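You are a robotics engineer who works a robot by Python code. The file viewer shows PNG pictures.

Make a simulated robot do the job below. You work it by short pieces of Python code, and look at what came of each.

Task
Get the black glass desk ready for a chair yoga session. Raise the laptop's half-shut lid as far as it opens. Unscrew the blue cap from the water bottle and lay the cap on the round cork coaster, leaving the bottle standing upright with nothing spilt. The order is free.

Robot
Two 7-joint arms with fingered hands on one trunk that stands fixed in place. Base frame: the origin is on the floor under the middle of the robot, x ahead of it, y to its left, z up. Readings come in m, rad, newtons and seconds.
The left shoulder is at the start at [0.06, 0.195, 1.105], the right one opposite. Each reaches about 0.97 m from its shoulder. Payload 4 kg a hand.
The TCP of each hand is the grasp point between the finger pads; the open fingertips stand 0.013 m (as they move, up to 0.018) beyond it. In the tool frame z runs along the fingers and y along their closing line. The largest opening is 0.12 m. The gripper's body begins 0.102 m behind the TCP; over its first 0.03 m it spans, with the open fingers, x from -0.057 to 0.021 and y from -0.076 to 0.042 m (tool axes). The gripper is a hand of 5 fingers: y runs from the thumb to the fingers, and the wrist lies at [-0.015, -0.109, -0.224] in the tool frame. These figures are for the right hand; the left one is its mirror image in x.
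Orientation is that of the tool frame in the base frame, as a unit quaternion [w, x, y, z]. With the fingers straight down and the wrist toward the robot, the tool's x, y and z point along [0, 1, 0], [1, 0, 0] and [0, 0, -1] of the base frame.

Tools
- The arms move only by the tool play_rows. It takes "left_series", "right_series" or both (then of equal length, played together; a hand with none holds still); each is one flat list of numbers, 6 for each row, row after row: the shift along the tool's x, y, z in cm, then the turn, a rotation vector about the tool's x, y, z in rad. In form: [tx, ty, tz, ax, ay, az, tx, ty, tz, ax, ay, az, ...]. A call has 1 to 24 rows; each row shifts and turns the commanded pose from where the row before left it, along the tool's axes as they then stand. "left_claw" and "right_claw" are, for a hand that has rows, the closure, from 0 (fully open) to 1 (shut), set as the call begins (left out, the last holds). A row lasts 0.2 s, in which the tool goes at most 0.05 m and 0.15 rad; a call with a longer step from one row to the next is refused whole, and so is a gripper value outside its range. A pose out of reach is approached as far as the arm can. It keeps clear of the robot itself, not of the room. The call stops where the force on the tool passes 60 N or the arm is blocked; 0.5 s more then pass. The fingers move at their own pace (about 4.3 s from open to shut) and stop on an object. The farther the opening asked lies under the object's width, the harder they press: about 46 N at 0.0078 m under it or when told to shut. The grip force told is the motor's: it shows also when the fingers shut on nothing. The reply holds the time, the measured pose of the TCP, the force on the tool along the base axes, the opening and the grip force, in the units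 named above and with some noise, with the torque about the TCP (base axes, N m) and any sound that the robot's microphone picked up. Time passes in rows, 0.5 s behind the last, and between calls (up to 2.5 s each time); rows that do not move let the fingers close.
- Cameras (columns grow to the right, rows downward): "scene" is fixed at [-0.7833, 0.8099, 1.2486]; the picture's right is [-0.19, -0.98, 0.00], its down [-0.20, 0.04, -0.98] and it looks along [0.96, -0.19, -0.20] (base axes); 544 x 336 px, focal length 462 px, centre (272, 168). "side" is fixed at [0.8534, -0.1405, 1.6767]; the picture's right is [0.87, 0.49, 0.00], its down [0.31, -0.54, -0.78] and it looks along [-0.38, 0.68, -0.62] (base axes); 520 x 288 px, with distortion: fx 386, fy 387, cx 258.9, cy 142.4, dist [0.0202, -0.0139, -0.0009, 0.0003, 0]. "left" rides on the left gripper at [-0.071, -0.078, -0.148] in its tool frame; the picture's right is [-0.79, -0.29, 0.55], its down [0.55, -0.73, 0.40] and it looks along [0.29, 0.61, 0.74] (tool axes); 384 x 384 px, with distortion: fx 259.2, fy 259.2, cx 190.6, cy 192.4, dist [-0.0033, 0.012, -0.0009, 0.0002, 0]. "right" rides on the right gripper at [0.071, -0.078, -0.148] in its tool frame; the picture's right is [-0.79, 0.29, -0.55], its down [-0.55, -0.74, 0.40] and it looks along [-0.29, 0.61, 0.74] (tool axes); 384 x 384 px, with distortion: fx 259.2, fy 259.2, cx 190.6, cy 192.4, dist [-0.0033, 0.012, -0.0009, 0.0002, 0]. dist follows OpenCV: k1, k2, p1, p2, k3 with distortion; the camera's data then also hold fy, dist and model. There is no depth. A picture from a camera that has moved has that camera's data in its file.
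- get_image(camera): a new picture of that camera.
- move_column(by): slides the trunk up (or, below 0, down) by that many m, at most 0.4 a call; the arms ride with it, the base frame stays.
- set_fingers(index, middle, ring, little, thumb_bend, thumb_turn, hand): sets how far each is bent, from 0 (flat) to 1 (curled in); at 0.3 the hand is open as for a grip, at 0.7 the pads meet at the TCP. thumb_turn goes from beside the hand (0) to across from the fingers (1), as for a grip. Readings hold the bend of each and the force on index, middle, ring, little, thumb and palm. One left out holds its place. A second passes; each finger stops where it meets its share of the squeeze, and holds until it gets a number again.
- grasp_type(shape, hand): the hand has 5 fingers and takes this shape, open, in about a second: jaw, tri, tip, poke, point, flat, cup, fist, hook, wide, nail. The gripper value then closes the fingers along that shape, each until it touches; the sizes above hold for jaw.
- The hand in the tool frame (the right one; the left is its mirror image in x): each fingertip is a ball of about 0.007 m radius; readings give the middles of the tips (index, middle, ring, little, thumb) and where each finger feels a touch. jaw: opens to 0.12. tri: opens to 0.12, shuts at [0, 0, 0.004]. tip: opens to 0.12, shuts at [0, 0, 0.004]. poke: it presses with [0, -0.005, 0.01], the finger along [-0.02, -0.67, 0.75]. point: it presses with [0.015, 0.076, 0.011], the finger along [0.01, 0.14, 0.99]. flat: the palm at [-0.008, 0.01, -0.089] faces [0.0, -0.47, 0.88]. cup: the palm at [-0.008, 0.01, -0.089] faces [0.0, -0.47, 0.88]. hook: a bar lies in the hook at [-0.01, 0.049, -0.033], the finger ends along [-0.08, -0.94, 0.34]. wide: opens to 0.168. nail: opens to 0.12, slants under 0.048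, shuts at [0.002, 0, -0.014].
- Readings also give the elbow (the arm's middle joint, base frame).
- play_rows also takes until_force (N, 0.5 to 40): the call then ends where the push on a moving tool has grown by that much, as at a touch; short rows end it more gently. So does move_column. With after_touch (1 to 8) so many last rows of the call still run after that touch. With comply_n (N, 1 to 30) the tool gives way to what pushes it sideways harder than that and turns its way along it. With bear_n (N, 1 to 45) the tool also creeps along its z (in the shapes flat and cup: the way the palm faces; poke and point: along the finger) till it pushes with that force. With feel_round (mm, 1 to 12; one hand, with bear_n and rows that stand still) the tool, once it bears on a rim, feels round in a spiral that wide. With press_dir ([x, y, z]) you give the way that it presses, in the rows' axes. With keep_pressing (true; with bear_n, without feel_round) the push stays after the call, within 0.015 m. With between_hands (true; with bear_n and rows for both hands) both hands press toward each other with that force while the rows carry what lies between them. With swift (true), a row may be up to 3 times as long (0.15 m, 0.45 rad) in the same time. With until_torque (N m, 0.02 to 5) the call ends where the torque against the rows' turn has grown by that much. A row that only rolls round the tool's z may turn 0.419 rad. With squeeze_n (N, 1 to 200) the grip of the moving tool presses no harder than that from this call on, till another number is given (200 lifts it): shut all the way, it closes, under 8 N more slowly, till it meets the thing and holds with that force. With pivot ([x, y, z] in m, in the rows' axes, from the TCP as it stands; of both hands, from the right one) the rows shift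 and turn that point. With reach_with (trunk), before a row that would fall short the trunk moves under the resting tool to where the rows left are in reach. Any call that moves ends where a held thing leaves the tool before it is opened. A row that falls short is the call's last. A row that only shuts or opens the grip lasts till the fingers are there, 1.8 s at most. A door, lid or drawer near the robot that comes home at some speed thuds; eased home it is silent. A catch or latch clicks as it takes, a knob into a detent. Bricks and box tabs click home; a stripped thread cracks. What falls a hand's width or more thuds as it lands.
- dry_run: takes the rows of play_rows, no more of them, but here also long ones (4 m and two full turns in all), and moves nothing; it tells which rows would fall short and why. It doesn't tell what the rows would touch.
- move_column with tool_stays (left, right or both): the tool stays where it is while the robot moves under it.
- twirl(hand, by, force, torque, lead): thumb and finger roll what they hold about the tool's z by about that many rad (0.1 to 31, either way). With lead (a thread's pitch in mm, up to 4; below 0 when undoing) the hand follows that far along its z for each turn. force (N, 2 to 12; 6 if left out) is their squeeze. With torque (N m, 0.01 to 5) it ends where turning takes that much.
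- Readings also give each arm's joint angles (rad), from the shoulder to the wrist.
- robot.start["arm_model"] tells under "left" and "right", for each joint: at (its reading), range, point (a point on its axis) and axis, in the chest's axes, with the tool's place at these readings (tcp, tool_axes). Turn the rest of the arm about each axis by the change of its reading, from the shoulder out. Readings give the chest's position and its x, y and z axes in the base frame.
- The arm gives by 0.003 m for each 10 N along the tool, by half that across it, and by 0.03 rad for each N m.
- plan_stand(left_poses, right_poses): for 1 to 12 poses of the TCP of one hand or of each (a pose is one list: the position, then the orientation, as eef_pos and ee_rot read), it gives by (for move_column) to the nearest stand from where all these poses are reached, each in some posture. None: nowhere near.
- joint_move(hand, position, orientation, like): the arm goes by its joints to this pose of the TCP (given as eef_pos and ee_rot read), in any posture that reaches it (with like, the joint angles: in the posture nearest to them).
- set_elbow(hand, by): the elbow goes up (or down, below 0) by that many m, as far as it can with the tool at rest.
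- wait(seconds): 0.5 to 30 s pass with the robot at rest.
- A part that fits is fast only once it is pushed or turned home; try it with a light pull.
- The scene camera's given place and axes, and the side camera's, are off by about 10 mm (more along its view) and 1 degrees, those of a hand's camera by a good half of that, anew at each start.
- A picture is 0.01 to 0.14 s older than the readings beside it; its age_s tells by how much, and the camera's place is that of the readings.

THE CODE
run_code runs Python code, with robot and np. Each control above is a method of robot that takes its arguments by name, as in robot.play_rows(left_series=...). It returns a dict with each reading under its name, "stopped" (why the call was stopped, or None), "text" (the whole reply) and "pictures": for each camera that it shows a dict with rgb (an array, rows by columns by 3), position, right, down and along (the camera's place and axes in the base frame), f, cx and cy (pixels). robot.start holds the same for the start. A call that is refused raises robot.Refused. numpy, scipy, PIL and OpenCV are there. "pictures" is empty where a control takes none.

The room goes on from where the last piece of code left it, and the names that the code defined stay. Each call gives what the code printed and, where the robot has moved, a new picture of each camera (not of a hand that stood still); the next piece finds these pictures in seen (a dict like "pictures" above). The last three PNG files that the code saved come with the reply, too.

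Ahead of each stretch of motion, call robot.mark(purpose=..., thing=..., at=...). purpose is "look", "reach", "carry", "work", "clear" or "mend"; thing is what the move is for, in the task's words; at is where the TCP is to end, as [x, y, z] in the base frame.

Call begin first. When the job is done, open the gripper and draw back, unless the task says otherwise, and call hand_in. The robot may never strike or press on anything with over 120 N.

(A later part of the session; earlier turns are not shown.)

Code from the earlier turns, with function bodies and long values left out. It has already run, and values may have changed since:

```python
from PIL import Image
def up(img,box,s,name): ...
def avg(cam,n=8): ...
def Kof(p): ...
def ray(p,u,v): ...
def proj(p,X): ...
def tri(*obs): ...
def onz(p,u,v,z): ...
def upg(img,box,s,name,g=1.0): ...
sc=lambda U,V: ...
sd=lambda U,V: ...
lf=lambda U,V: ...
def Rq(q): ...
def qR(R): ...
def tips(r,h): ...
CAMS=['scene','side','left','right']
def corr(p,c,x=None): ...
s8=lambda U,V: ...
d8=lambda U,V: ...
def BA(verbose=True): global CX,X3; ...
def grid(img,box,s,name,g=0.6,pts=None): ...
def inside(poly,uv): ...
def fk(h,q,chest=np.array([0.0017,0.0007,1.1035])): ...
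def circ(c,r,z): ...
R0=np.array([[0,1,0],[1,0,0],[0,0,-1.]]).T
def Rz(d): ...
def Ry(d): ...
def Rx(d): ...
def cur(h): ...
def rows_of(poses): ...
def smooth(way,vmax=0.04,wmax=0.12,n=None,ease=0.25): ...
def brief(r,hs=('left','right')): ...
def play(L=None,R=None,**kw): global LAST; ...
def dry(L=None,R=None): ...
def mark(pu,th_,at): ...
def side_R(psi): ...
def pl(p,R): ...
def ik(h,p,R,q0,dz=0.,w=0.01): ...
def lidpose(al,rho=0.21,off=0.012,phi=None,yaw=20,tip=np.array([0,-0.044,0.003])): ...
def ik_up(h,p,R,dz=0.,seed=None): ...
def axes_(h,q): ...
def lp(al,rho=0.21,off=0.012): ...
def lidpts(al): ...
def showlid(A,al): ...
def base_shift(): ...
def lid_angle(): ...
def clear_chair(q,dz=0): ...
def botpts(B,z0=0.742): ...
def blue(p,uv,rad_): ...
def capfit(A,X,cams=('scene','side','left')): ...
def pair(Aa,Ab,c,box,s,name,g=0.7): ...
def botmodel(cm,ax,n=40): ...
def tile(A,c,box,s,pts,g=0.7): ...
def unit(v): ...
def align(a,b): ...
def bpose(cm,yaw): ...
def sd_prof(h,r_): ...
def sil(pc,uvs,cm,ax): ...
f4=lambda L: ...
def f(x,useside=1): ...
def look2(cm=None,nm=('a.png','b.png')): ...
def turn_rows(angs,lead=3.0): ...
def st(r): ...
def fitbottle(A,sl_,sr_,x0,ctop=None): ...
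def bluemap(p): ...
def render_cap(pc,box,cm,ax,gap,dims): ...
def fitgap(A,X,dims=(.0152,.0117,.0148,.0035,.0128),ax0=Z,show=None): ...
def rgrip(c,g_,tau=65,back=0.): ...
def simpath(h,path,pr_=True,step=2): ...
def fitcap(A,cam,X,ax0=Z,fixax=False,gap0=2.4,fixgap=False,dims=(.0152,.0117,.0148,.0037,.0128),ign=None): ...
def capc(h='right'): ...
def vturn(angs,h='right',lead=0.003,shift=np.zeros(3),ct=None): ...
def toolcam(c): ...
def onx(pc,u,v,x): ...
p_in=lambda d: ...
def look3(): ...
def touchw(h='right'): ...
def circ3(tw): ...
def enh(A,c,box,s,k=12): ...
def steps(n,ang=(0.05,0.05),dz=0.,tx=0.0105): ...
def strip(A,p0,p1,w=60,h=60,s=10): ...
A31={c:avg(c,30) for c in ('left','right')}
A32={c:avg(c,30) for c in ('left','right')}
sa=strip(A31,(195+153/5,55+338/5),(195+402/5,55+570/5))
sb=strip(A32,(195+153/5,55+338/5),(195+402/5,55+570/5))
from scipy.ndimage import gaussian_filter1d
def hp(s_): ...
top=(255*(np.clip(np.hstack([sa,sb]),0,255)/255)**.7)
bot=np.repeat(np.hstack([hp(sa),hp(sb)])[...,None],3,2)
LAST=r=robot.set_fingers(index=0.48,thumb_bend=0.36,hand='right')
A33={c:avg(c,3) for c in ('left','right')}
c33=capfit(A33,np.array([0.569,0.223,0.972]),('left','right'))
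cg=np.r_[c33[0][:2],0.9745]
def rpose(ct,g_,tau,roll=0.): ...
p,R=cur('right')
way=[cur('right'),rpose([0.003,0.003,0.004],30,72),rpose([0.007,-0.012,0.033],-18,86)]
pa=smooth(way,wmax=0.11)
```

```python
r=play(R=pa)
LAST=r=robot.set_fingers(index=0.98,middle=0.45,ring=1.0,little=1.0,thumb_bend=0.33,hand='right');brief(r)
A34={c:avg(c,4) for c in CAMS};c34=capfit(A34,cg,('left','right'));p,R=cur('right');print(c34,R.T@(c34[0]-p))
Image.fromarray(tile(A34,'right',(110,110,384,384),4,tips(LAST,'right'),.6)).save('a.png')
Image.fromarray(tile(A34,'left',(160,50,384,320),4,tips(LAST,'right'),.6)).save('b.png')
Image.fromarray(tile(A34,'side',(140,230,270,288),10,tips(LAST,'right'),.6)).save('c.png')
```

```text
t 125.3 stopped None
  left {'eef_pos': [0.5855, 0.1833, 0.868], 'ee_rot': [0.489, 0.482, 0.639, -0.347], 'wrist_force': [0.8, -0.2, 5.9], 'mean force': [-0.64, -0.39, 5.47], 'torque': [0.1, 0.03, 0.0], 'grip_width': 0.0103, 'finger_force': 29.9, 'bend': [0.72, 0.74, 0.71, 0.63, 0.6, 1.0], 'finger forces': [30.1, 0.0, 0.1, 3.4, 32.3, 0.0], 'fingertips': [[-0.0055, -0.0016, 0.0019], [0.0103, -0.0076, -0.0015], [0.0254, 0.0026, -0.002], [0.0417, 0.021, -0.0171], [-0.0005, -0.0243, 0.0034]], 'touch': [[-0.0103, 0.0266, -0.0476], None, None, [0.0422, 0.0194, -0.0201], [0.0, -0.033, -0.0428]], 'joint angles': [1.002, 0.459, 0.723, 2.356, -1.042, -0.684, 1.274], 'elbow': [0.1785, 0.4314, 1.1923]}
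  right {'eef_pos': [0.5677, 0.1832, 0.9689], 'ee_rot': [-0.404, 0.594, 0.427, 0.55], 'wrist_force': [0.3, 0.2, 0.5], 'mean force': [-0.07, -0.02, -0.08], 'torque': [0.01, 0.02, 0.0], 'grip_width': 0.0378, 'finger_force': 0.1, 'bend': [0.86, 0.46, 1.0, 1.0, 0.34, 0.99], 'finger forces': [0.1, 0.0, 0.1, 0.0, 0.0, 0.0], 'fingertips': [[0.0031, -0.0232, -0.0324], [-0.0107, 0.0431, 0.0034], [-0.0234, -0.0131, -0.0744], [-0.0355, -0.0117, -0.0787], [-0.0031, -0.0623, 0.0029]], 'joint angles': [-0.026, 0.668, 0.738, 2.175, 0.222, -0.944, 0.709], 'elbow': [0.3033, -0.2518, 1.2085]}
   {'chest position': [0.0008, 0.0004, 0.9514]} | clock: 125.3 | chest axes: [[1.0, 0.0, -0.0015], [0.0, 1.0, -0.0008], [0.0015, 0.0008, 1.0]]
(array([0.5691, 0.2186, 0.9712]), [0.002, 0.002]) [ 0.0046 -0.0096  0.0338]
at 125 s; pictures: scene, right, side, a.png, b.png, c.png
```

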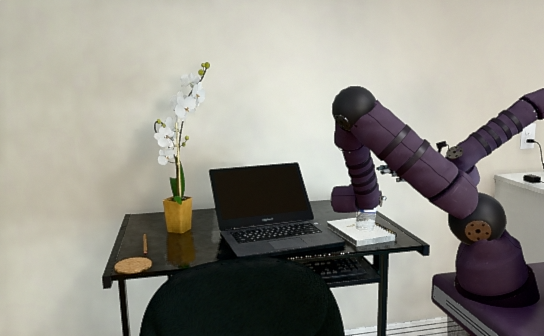

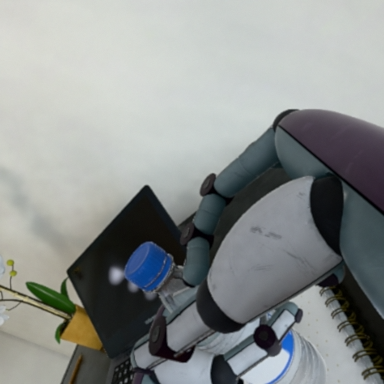

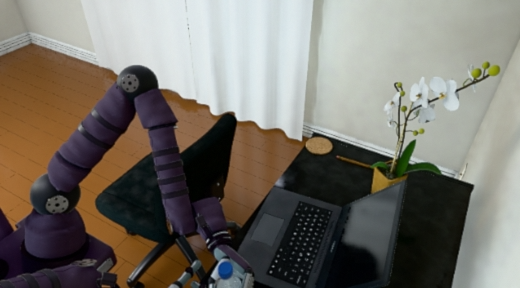

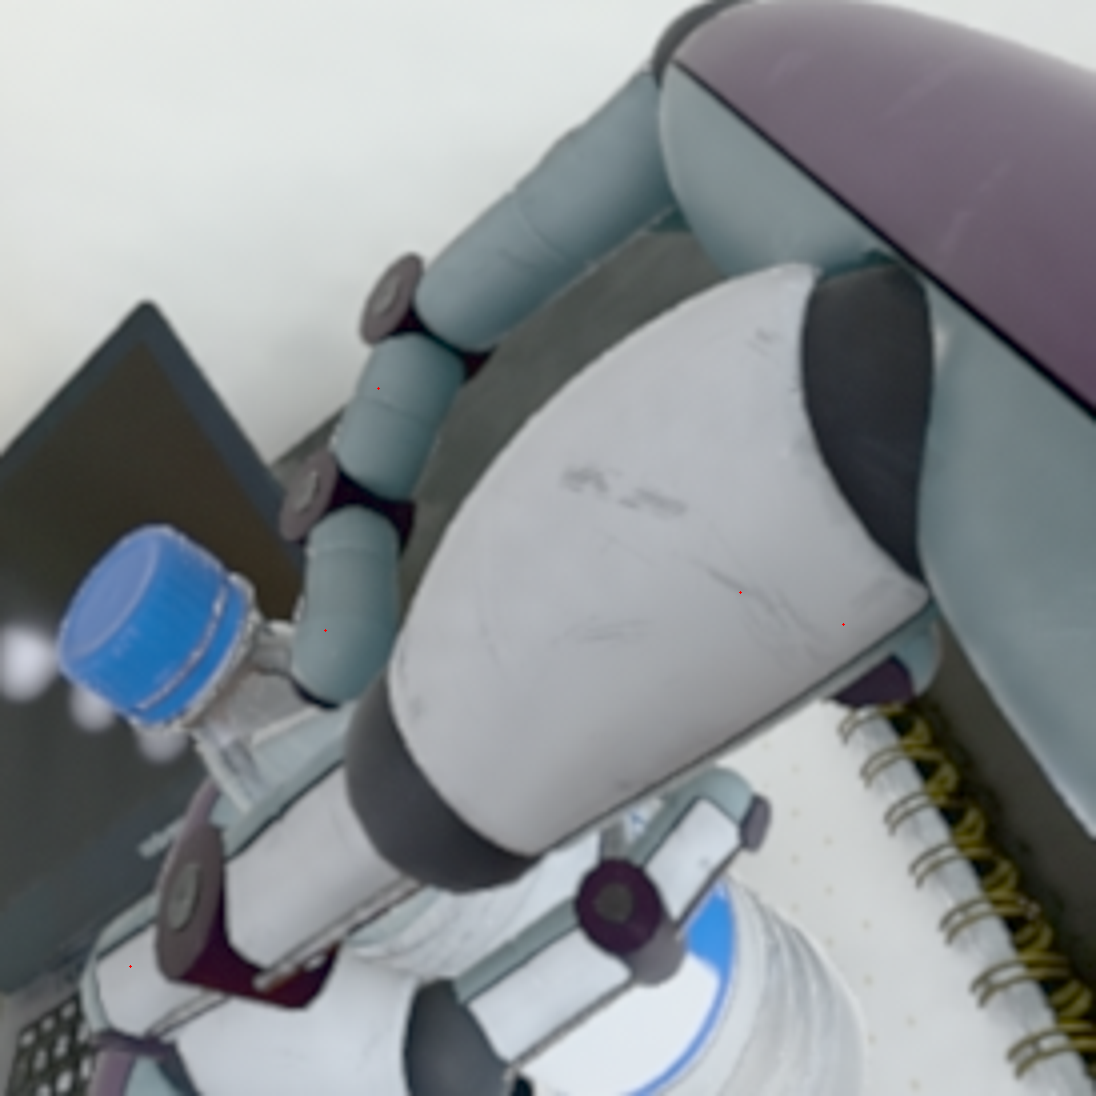

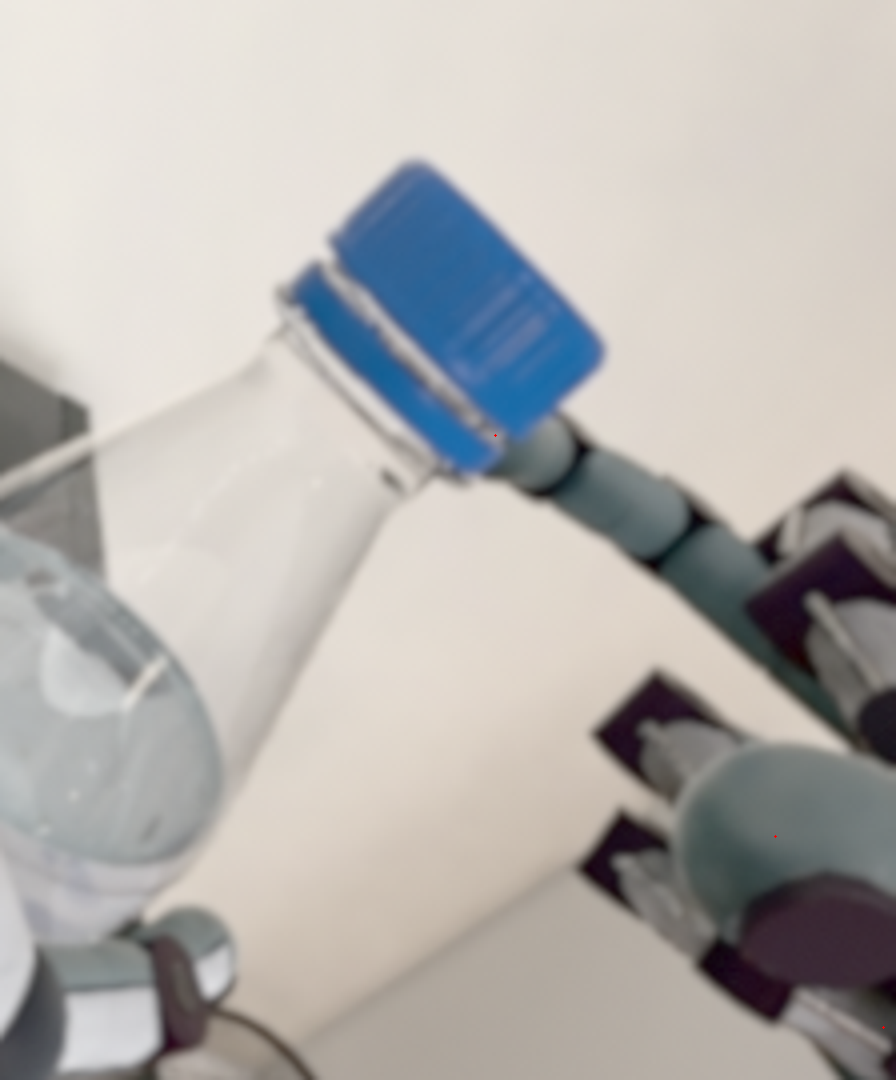

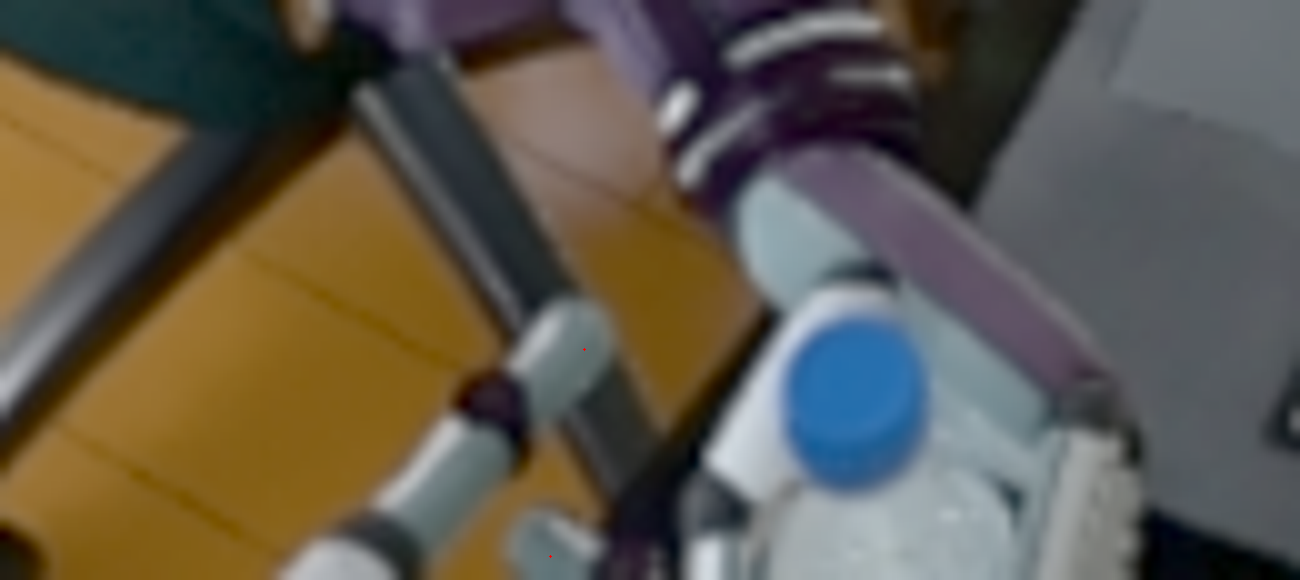

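```python
LAST=r=robot.set_fingers(index=1.0,hand='right');brief(r,['right'])
A35={c:avg(c,4) for c in CAMS}
def gapprof(A,a,b):
    s_=strip(A,a,b)
    for c0 in (170,210,250):
        v=s_[:,c0:c0+30].mean(1);bb=(v[:,2]-v[:,0])/(v[:,2]+v[:,0]+20);print(c0,np.where(np.diff((bb>0.22).astype(int)))[0],end=' | ')
    print()
gapprof(A34,(160+275/4,50+293/4),(160+468/4,50+486/4))
Image.fromarray(tile(A35,'right',(110,110,384,384),4,tips(LAST,'right'),.6)).save('a.png')
Image.fromarray(tile(A35,'left',(160,50,384,320),4,tips(LAST,'right'),.6)).save('b.png')
```

```text
t 126.8 stopped None
  right {'eef_pos': [0.5676, 0.1832, 0.9689], 'ee_rot': [-0.403, 0.594, 0.427, 0.549], 'wrist_force': [0.6, 0.4, 0.0], 'mean force': [-0.09, -0.07, 0.04], 'torque': [0.0, -0.03, -0.01], 'grip_width': 0.0718, 'finger_force': 0.1, 'bend': [0.98, 0.45, 1.0, 1.0, 0.34, 0.99], 'finger forces': [0.0, 0.0, 0.0, 0.0, 0.1, 0.0], 'fingertips': [[0.0045, -0.011, -0.0669], [-0.0108, 0.0441, 0.0052], [-0.0234, -0.0131, -0.0744], [-0.0355, -0.0117, -0.0787], [-0.0031, -0.0623, 0.0029]], 'joint angles': [-0.026, 0.668, 0.738, 2.175, 0.222, -0.944, 0.709], 'elbow': [0.3003, -0.2541, 1.2087]}
   {'chest position': [0.0007, 0.0004, 0.9513]} | clock: 126.8 | chest axes: [[1.0, 0.0, -0.0015], [0.0, 1.0, -0.0008], [0.0015, 0.0008, 1.0]]
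170 [  2 211 241 308] | 210 [  2 212 248 308] | 250 [  3 213 248 308] |
at 127 s; pictures: scene, right, side, a.png, b.png
```

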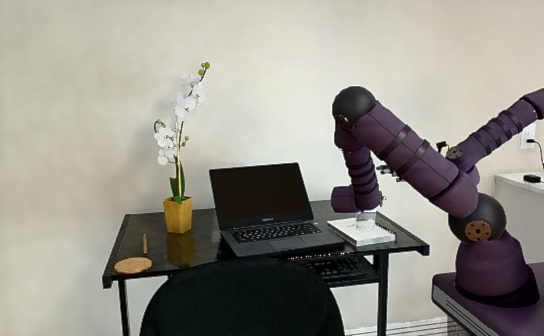

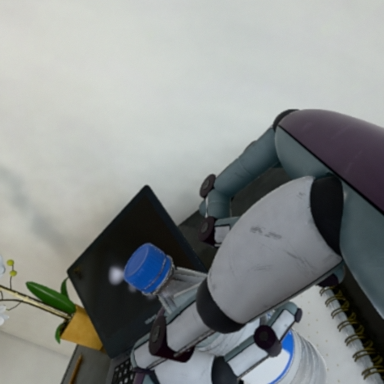

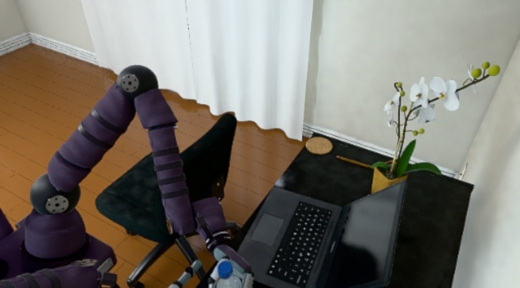

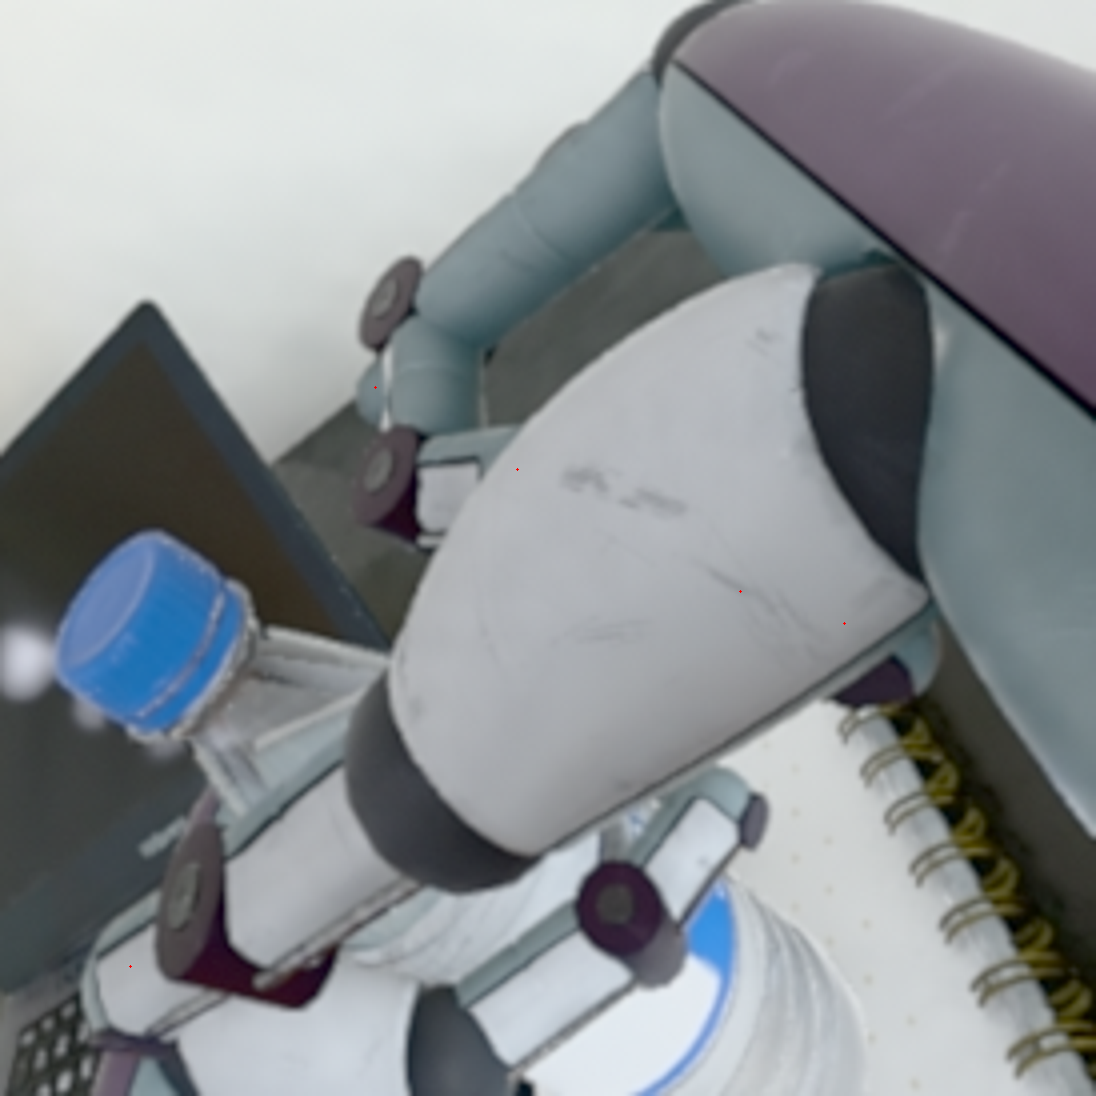

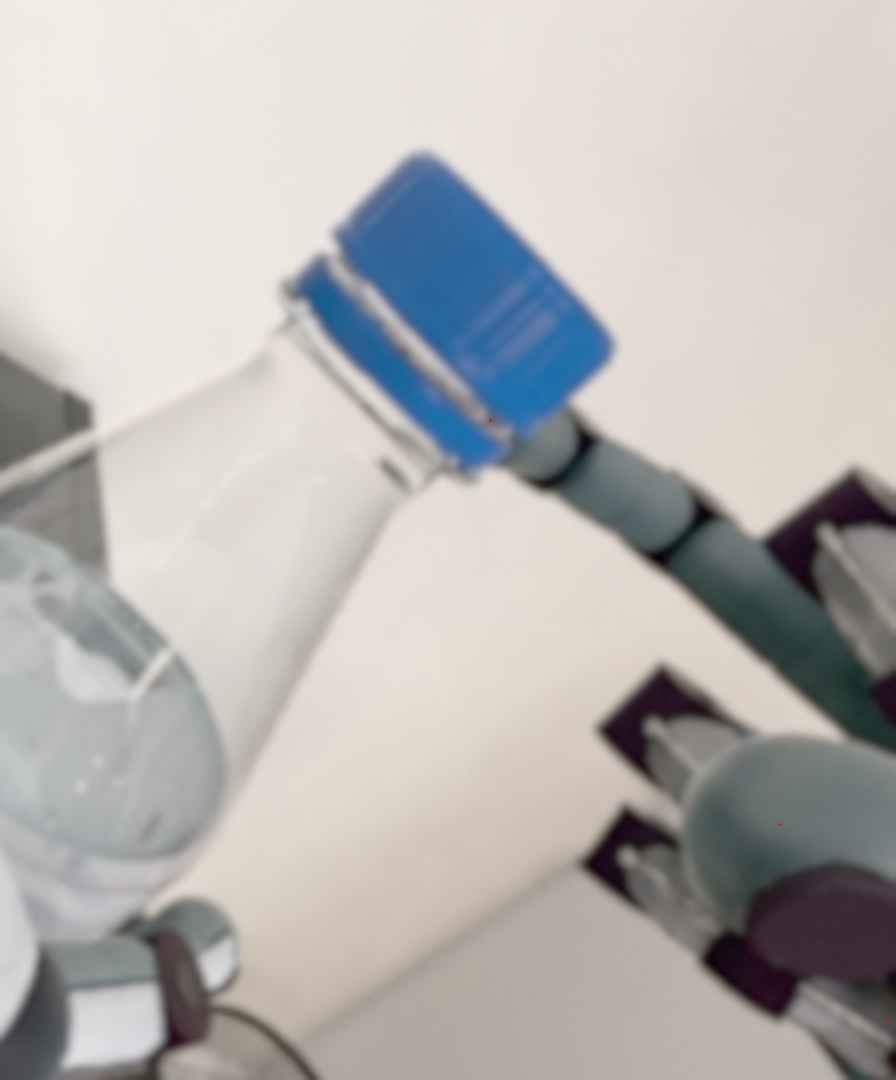

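```python
import inspect
A={c:avg(c,3) for c in ('left','right','scene','side')}
Image.fromarray(np.hstack([tile(A,'left',(0,0,384,384),2,None,.7),tile(A,'right',(0,0,384,384),2,None,.7)])).save('a.png')
Image.fromarray(tile(A,'side',(0,0,520,288),3,None,.8)).save('b.png')
Image.fromarray(tile(A,'scene',(0,0,544,336),3,None,.8)).save('c.png')
```

```text
at 127 s; pictures: a.png, b.png, c.png
```

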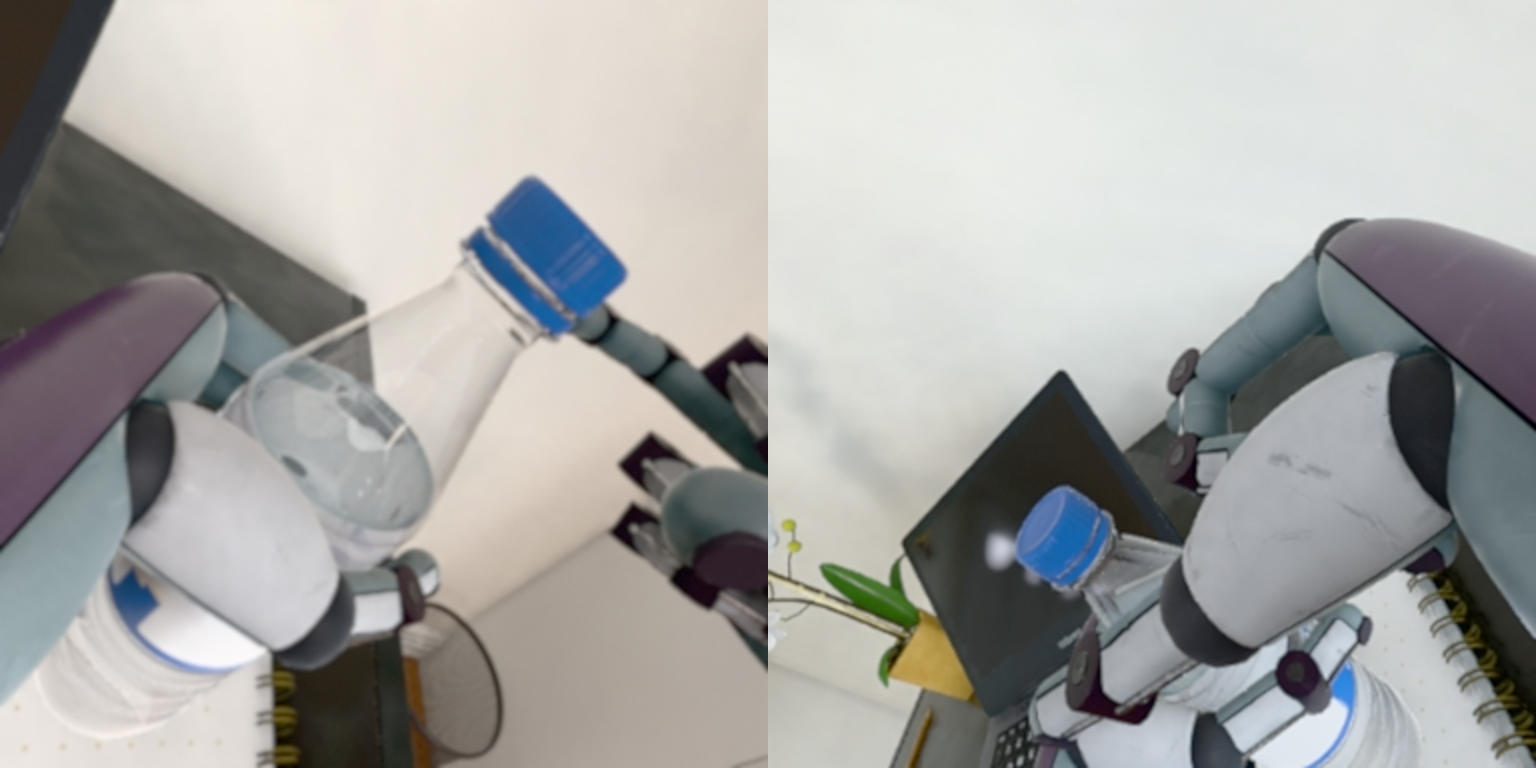

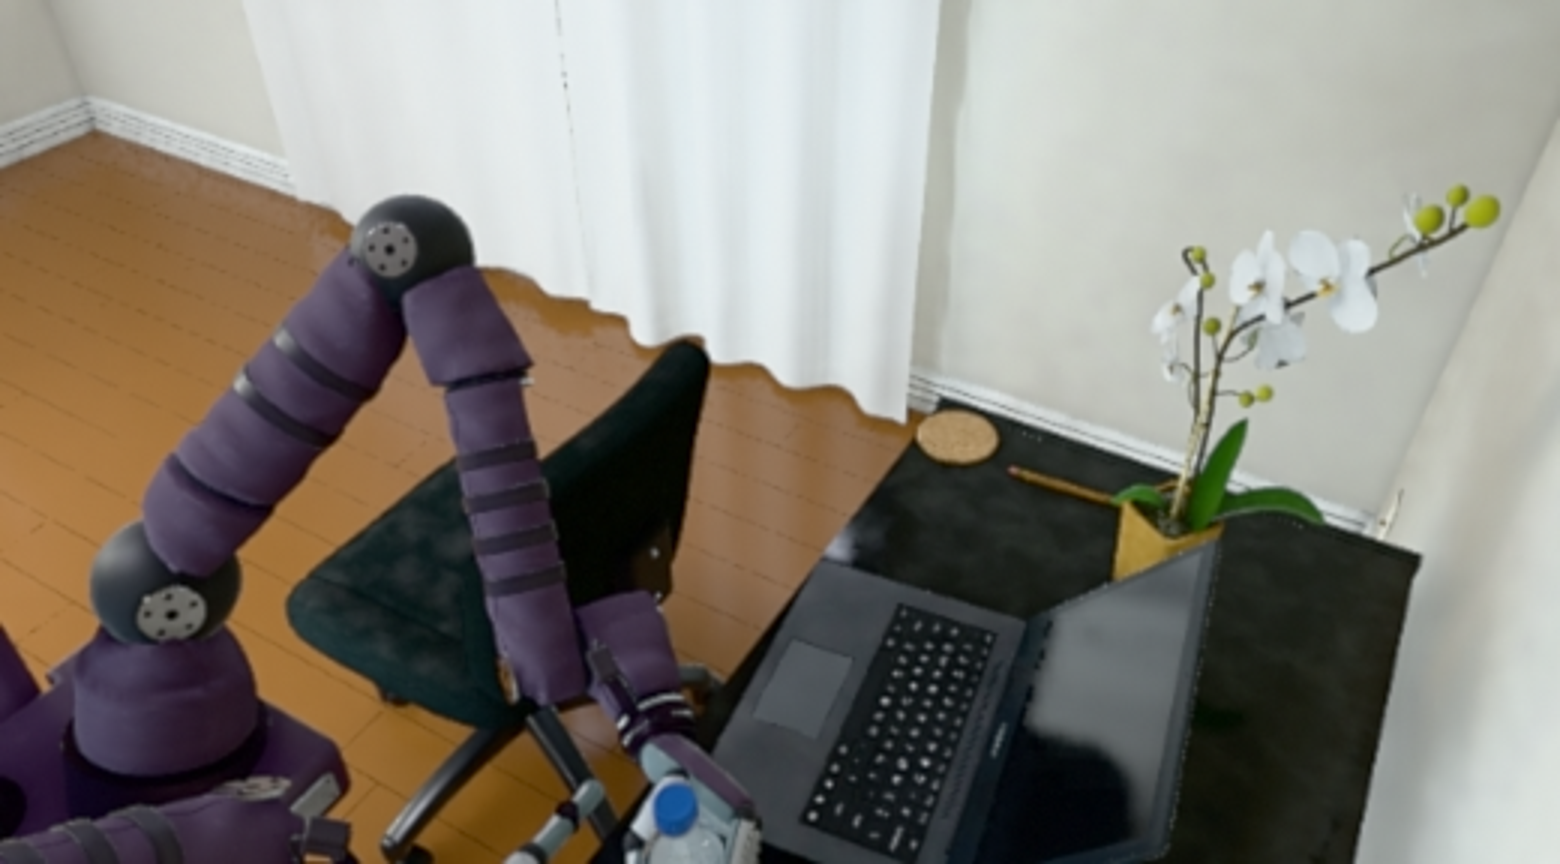

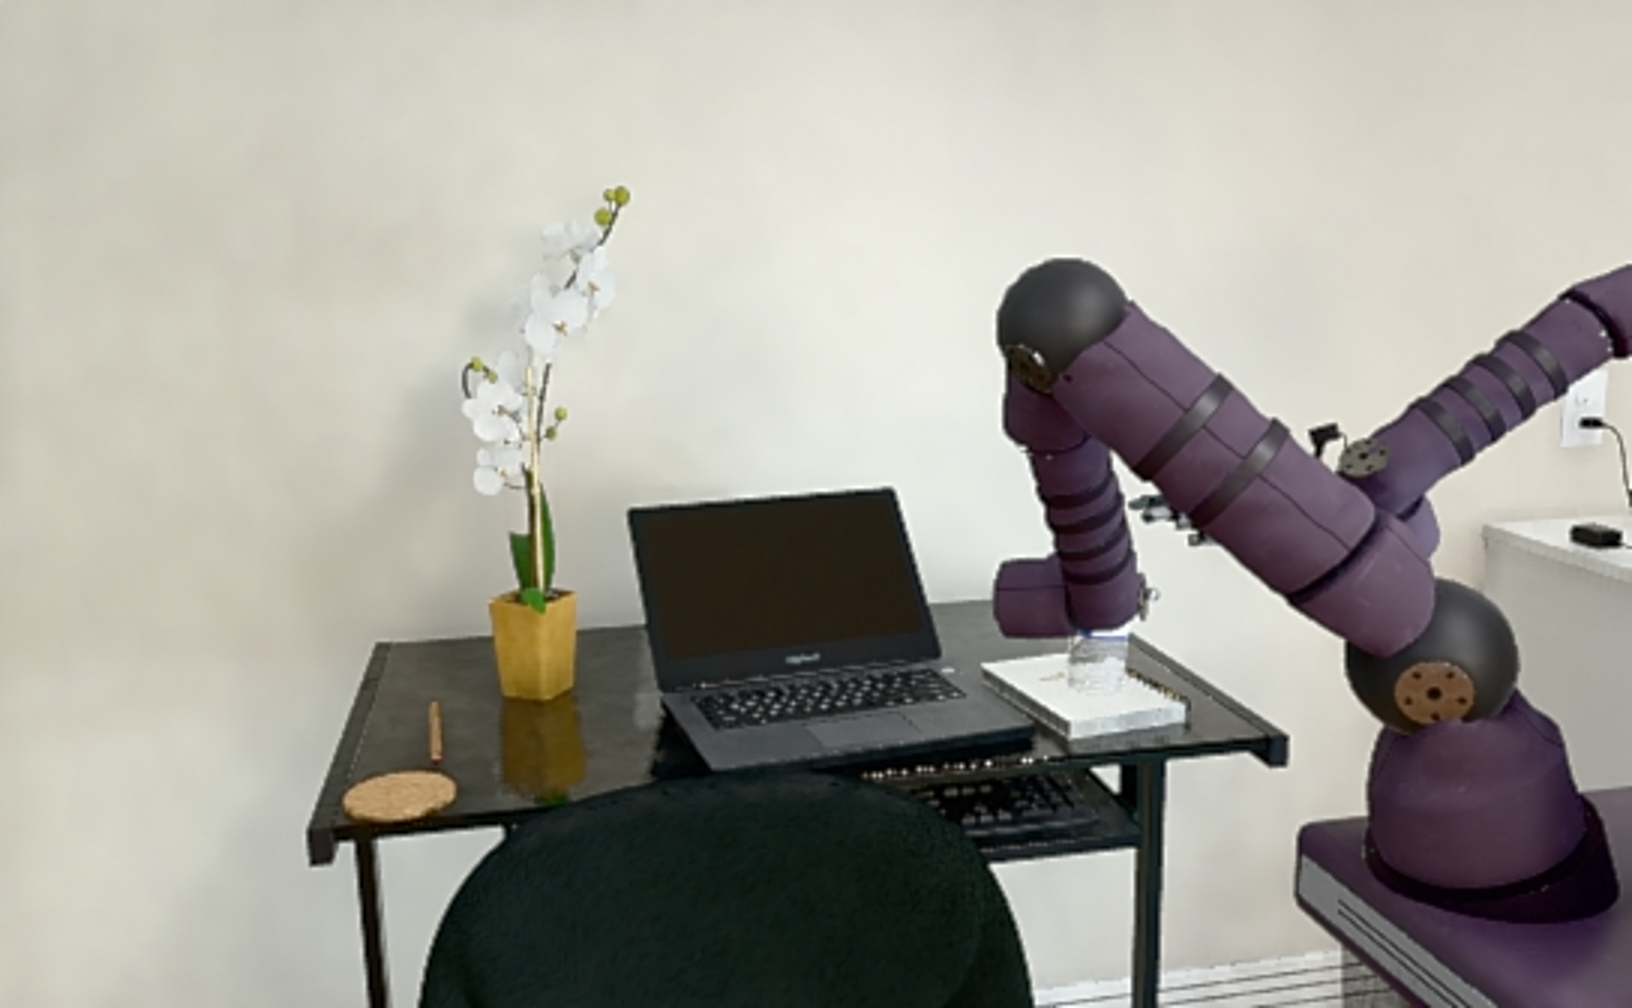

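```python
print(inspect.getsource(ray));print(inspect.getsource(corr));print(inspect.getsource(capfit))
p,R=cur('right')
pts=np.array([[0.0,y,z] for y in np.arange(-0.07,0.051,0.01) for z in np.arange(-0.08,0.011,0.01)])
im=tile(A,'right',(110,90,384,384),5,tips(LAST,'right'),.7)
Image.fromarray(im).save('a.png')
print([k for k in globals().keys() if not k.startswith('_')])
```

```text
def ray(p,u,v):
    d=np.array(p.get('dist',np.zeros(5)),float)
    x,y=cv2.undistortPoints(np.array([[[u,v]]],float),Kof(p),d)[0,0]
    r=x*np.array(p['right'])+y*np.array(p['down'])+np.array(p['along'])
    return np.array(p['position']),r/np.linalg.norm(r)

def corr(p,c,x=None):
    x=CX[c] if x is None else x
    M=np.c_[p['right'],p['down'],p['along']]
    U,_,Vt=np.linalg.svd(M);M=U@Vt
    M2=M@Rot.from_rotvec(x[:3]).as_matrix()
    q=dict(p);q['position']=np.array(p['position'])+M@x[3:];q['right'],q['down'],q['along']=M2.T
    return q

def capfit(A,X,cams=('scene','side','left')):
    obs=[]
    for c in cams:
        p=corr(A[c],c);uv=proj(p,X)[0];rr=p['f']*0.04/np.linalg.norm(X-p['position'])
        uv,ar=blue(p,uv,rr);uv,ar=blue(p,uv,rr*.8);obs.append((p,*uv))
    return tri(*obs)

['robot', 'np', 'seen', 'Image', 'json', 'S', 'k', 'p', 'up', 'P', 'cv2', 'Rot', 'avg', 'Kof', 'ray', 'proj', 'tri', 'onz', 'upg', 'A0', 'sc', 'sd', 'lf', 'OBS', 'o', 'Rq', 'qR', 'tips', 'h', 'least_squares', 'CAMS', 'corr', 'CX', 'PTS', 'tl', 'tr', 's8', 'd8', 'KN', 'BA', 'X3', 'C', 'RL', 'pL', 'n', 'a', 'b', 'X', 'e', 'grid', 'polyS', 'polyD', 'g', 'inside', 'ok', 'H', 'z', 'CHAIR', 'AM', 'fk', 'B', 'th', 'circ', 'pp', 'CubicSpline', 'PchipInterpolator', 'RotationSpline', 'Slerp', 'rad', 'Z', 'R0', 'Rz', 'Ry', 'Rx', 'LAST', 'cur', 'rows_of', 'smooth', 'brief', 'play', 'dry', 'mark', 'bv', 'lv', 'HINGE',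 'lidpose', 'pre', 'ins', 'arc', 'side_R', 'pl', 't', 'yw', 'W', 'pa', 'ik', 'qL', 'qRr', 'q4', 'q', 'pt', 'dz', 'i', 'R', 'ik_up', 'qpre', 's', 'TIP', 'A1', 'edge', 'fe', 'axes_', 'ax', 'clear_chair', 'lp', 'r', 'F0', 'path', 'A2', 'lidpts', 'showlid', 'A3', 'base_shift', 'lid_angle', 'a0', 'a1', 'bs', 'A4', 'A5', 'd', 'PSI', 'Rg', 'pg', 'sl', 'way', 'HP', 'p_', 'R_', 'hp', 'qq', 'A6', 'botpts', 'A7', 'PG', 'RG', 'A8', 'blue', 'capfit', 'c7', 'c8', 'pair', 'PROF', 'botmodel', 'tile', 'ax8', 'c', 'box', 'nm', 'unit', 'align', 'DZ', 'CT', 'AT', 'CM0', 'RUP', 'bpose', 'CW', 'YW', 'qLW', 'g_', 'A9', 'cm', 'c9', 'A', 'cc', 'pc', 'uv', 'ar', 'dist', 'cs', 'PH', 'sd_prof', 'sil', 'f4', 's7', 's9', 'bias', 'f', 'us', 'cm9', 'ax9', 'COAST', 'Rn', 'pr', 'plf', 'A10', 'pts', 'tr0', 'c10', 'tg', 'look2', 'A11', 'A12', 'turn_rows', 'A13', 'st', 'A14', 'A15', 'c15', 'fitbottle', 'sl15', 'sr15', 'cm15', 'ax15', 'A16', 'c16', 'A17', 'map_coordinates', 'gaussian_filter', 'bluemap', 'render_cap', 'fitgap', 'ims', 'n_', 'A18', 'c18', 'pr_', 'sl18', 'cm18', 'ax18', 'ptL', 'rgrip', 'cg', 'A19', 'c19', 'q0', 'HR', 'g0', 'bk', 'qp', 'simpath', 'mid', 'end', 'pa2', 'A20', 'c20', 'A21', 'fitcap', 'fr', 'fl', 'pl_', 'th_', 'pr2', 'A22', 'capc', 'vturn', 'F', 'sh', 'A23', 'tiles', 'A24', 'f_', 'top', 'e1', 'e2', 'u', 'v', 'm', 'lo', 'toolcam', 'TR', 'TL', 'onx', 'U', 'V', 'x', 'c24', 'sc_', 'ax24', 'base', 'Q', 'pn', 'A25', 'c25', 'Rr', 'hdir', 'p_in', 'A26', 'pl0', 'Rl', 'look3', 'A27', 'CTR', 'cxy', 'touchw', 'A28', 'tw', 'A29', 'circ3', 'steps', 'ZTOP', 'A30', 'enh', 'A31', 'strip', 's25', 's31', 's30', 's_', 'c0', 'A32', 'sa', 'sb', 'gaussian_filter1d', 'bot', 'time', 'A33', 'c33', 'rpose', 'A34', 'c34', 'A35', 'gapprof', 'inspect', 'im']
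at 127 s; pictures: a.png
```

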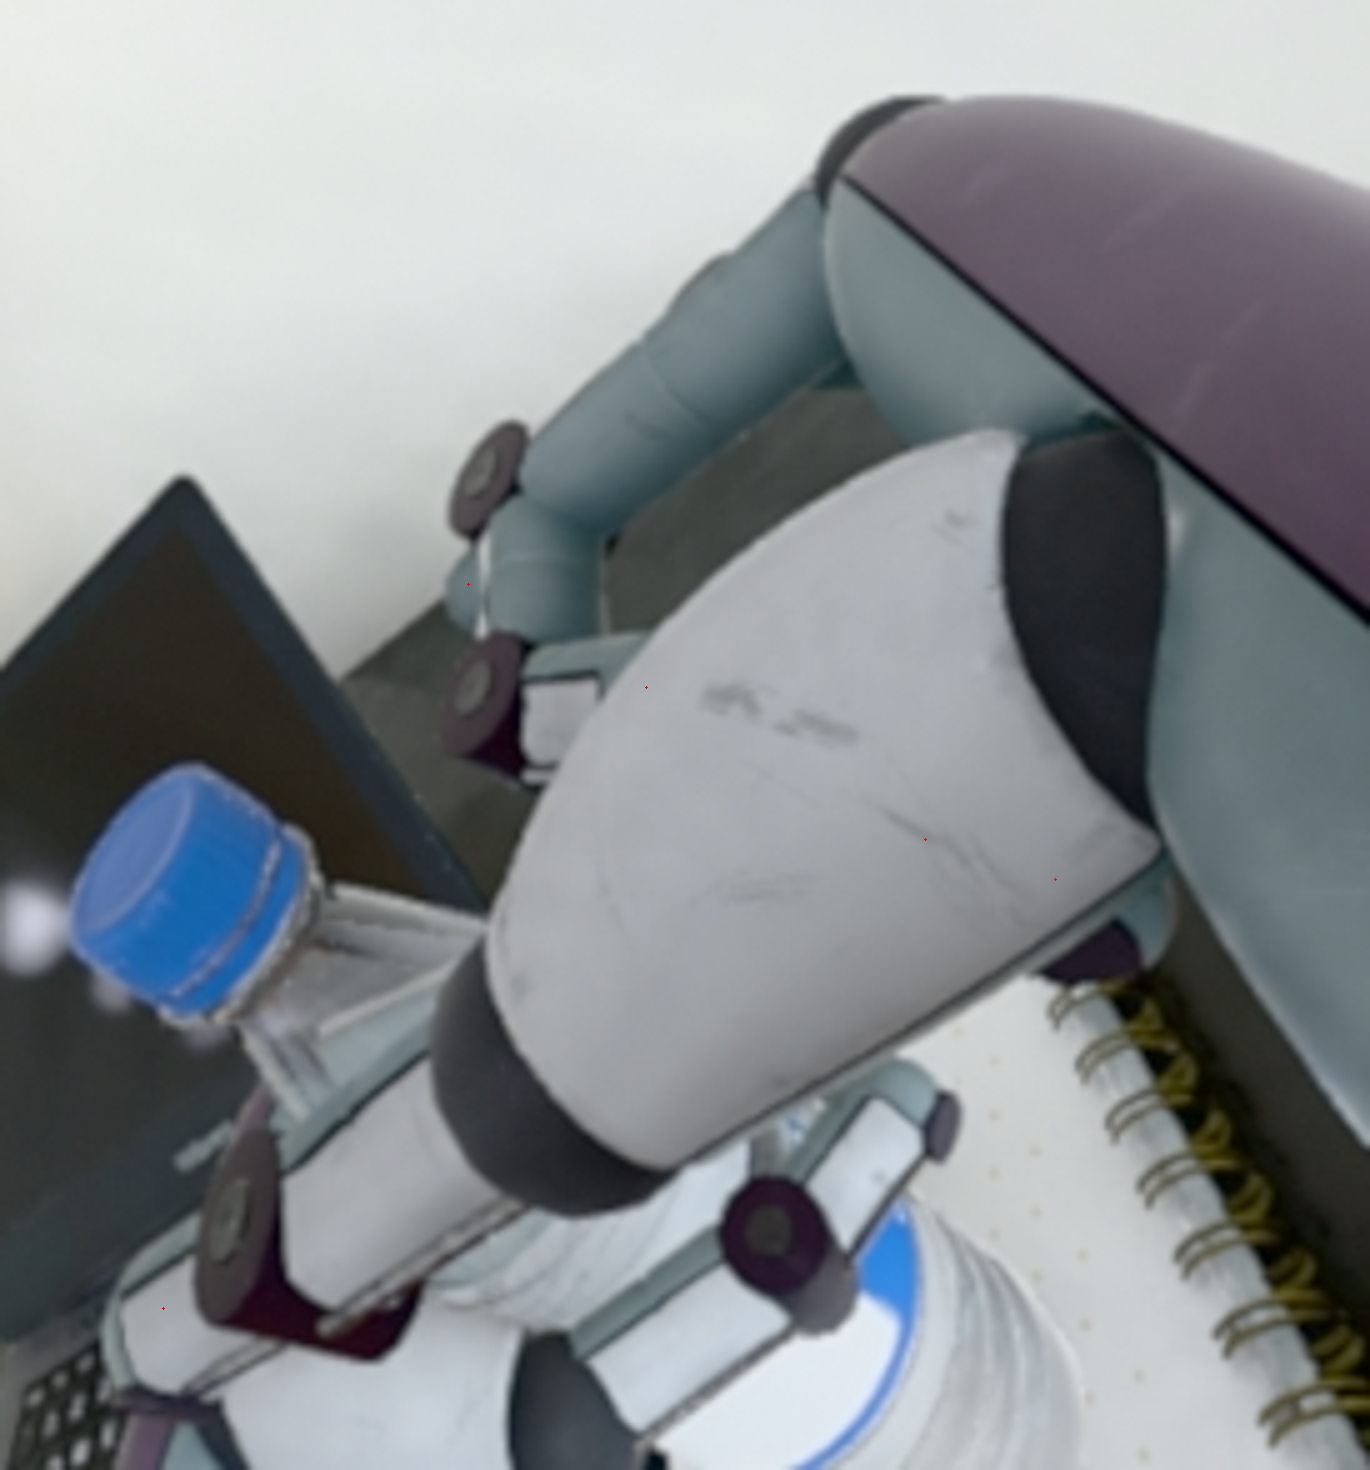

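```python
p,R=cur('right');pc=corr(A['right'],'right')
def ontx(u,v,x,pc=pc,p=p,R=R):
    o,d=ray(pc,u,v);o=R.T@(o-p);d=R.T@d;return (o+d*(x-o[0])/d[0]).round(4)
for nm_,(u,v),xs in [('thIP',(156,334),(0.007,0.009,0.011)),('thMCP',(218,310),(0.0,0.004)),('PIP',(206,185),(0.013,0.015,0.017)),('DIP',(204.4,227.6),(0.013,0.015,0.017)),('MCP',(290,135),(0.006,0.01))]:
    print(nm_,[ontx(u,v,x) for x in xs])
cm=capfit(A,np.array([0.568,0.22,0.9715]),('side','left','right'));print(cm)
print(R.round(3))
Image.fromarray(tile(A,'left',(224,70,384,340),5,tips(LAST,'right'),.6)).save('a.png')
```

```text
thIP [array([ 0.007 , -0.0569, -0.0271]), array([ 0.009 , -0.0575, -0.0313]), array([ 0.011 , -0.0582, -0.0356])]
thMCP [array([ 0.    , -0.0451, -0.0589]), array([ 0.004 , -0.047 , -0.0644])]
PIP [array([ 0.013 ,  0.0257, -0.0369]), array([ 0.015 ,  0.0217, -0.0413]), array([ 0.017 ,  0.0176, -0.0457])]
DIP [array([ 0.013 , -0.011 , -0.0516]), array([ 0.015 , -0.0136, -0.0554]), array([ 0.017 , -0.0162, -0.0592])]
MCP [array([ 0.006 ,  0.0322, -0.0922]), array([ 0.01  ,  0.0247, -0.096 ])]
(array([0.567 , 0.22  , 0.9716]), [0.0016, 0.0015, 0.0026])
[[ 0.032  0.951  0.308]
 [ 0.065 -0.31   0.949]
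 [ 0.997 -0.01  -0.071]]
at 127 s; pictures: a.png
```

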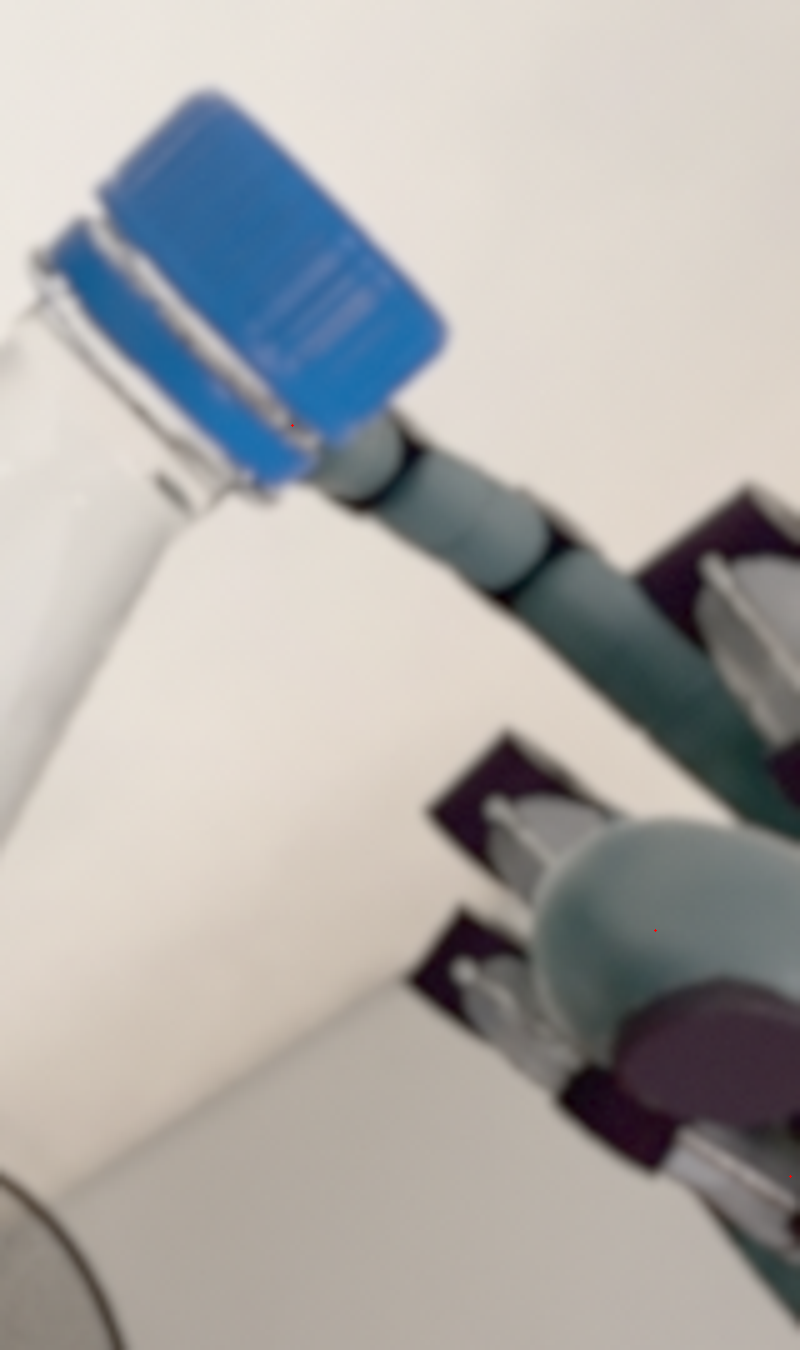

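```python
plc=corr(A['left'],'left')
def lray(u,v):
    o,d=ray(plc,224+u/5,70+v/5);return R.T@(o-p),R.T@d
for nm_,uv in [('iPIPtop',(748,485)),('iPIPbot',(636,578)),('rPIPtop',(508,732)),('rPIPbot',(428,810)),('lPIPtop',(466,906)),('lPIPbot',(405,975))]:
    o,d=lray(*uv);print(nm_,[(o+d*(y-o[1])/d[1]).round(4) for y in (0.015,0.025,0.035)])
print(o)
for x in (0.011,0.012,0.013,0.014):
    print(x,'PIP',ontx(206,185,x),'DIP',ontx(204.4,227.6,x),'rim',[ontx(110+u/5,90+v/5,x) for u,v in [(500,634),(450,745),(515,422),(455,528)]])
```

```text
iPIPtop [array([ 0.017 ,  0.015 , -0.0272]), array([ 0.0167,  0.025 , -0.0334]), array([ 0.0165,  0.035 , -0.0396])]
iPIPbot [array([ 0.0028,  0.015 , -0.0269]), array([ 0.0016,  0.025 , -0.0331]), array([ 0.0004,  0.035 , -0.0393])]
rPIPtop [array([-0.0199,  0.015 , -0.0313]), array([-0.0227,  0.025 , -0.0378]), array([-0.0254,  0.035 , -0.0443])]
rPIPbot [array([-0.0339,  0.015 , -0.0324]), array([-0.0377,  0.025 , -0.039 ]), array([-0.0414,  0.035 , -0.0456])]
lPIPtop [array([-0.0419,  0.015 , -0.0466]), array([-0.0462,  0.025 , -0.0542]), array([-0.0504,  0.035 , -0.0618])]
lPIPbot [array([-0.0553,  0.015 , -0.0492]), array([-0.0605,  0.025 , -0.057 ]), array([-0.0657,  0.035 , -0.0647])]
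[ 0.0203 -0.1299  0.0632]
0.011 PIP [ 0.011   0.0297 -0.0326] DIP [ 0.011  -0.0084 -0.0479] rim [array([ 0.011 , -0.0026, -0.0501]), array([ 0.011 , -0.0149, -0.0471]), array([ 0.011 ,  0.0364, -0.0372]), array([ 0.011 ,  0.0216, -0.0309])]
0.012 PIP [ 0.012   0.0277 -0.0348] DIP [ 0.012  -0.0097 -0.0498] rim [array([ 0.012 , -0.004 , -0.0519]), array([ 0.012 , -0.0161, -0.049 ]), array([ 0.012 ,  0.0343, -0.0393]), array([ 0.012 ,  0.0198, -0.0331])]
0.013 PIP [ 0.013   0.0257 -0.0369] DIP [ 0.013  -0.011  -0.0516] rim [array([ 0.013 , -0.0054, -0.0538]), array([ 0.013 , -0.0172, -0.0509]), array([ 0.013 ,  0.0321, -0.0414]), array([ 0.013 ,  0.0179, -0.0353])]
0.014 PIP [ 0.014   0.0237 -0.0391] DIP [ 0.014  -0.0123 -0.0535] rim [array([ 0.014 , -0.0068, -0.0556]), array([ 0.014 , -0.0184, -0.0528]), array([ 0.014 ,  0.03  , -0.0435]), array([ 0.014 ,  0.0161, -0.0375])]
at 127 s; pictures: none, as the robot has not moved
```

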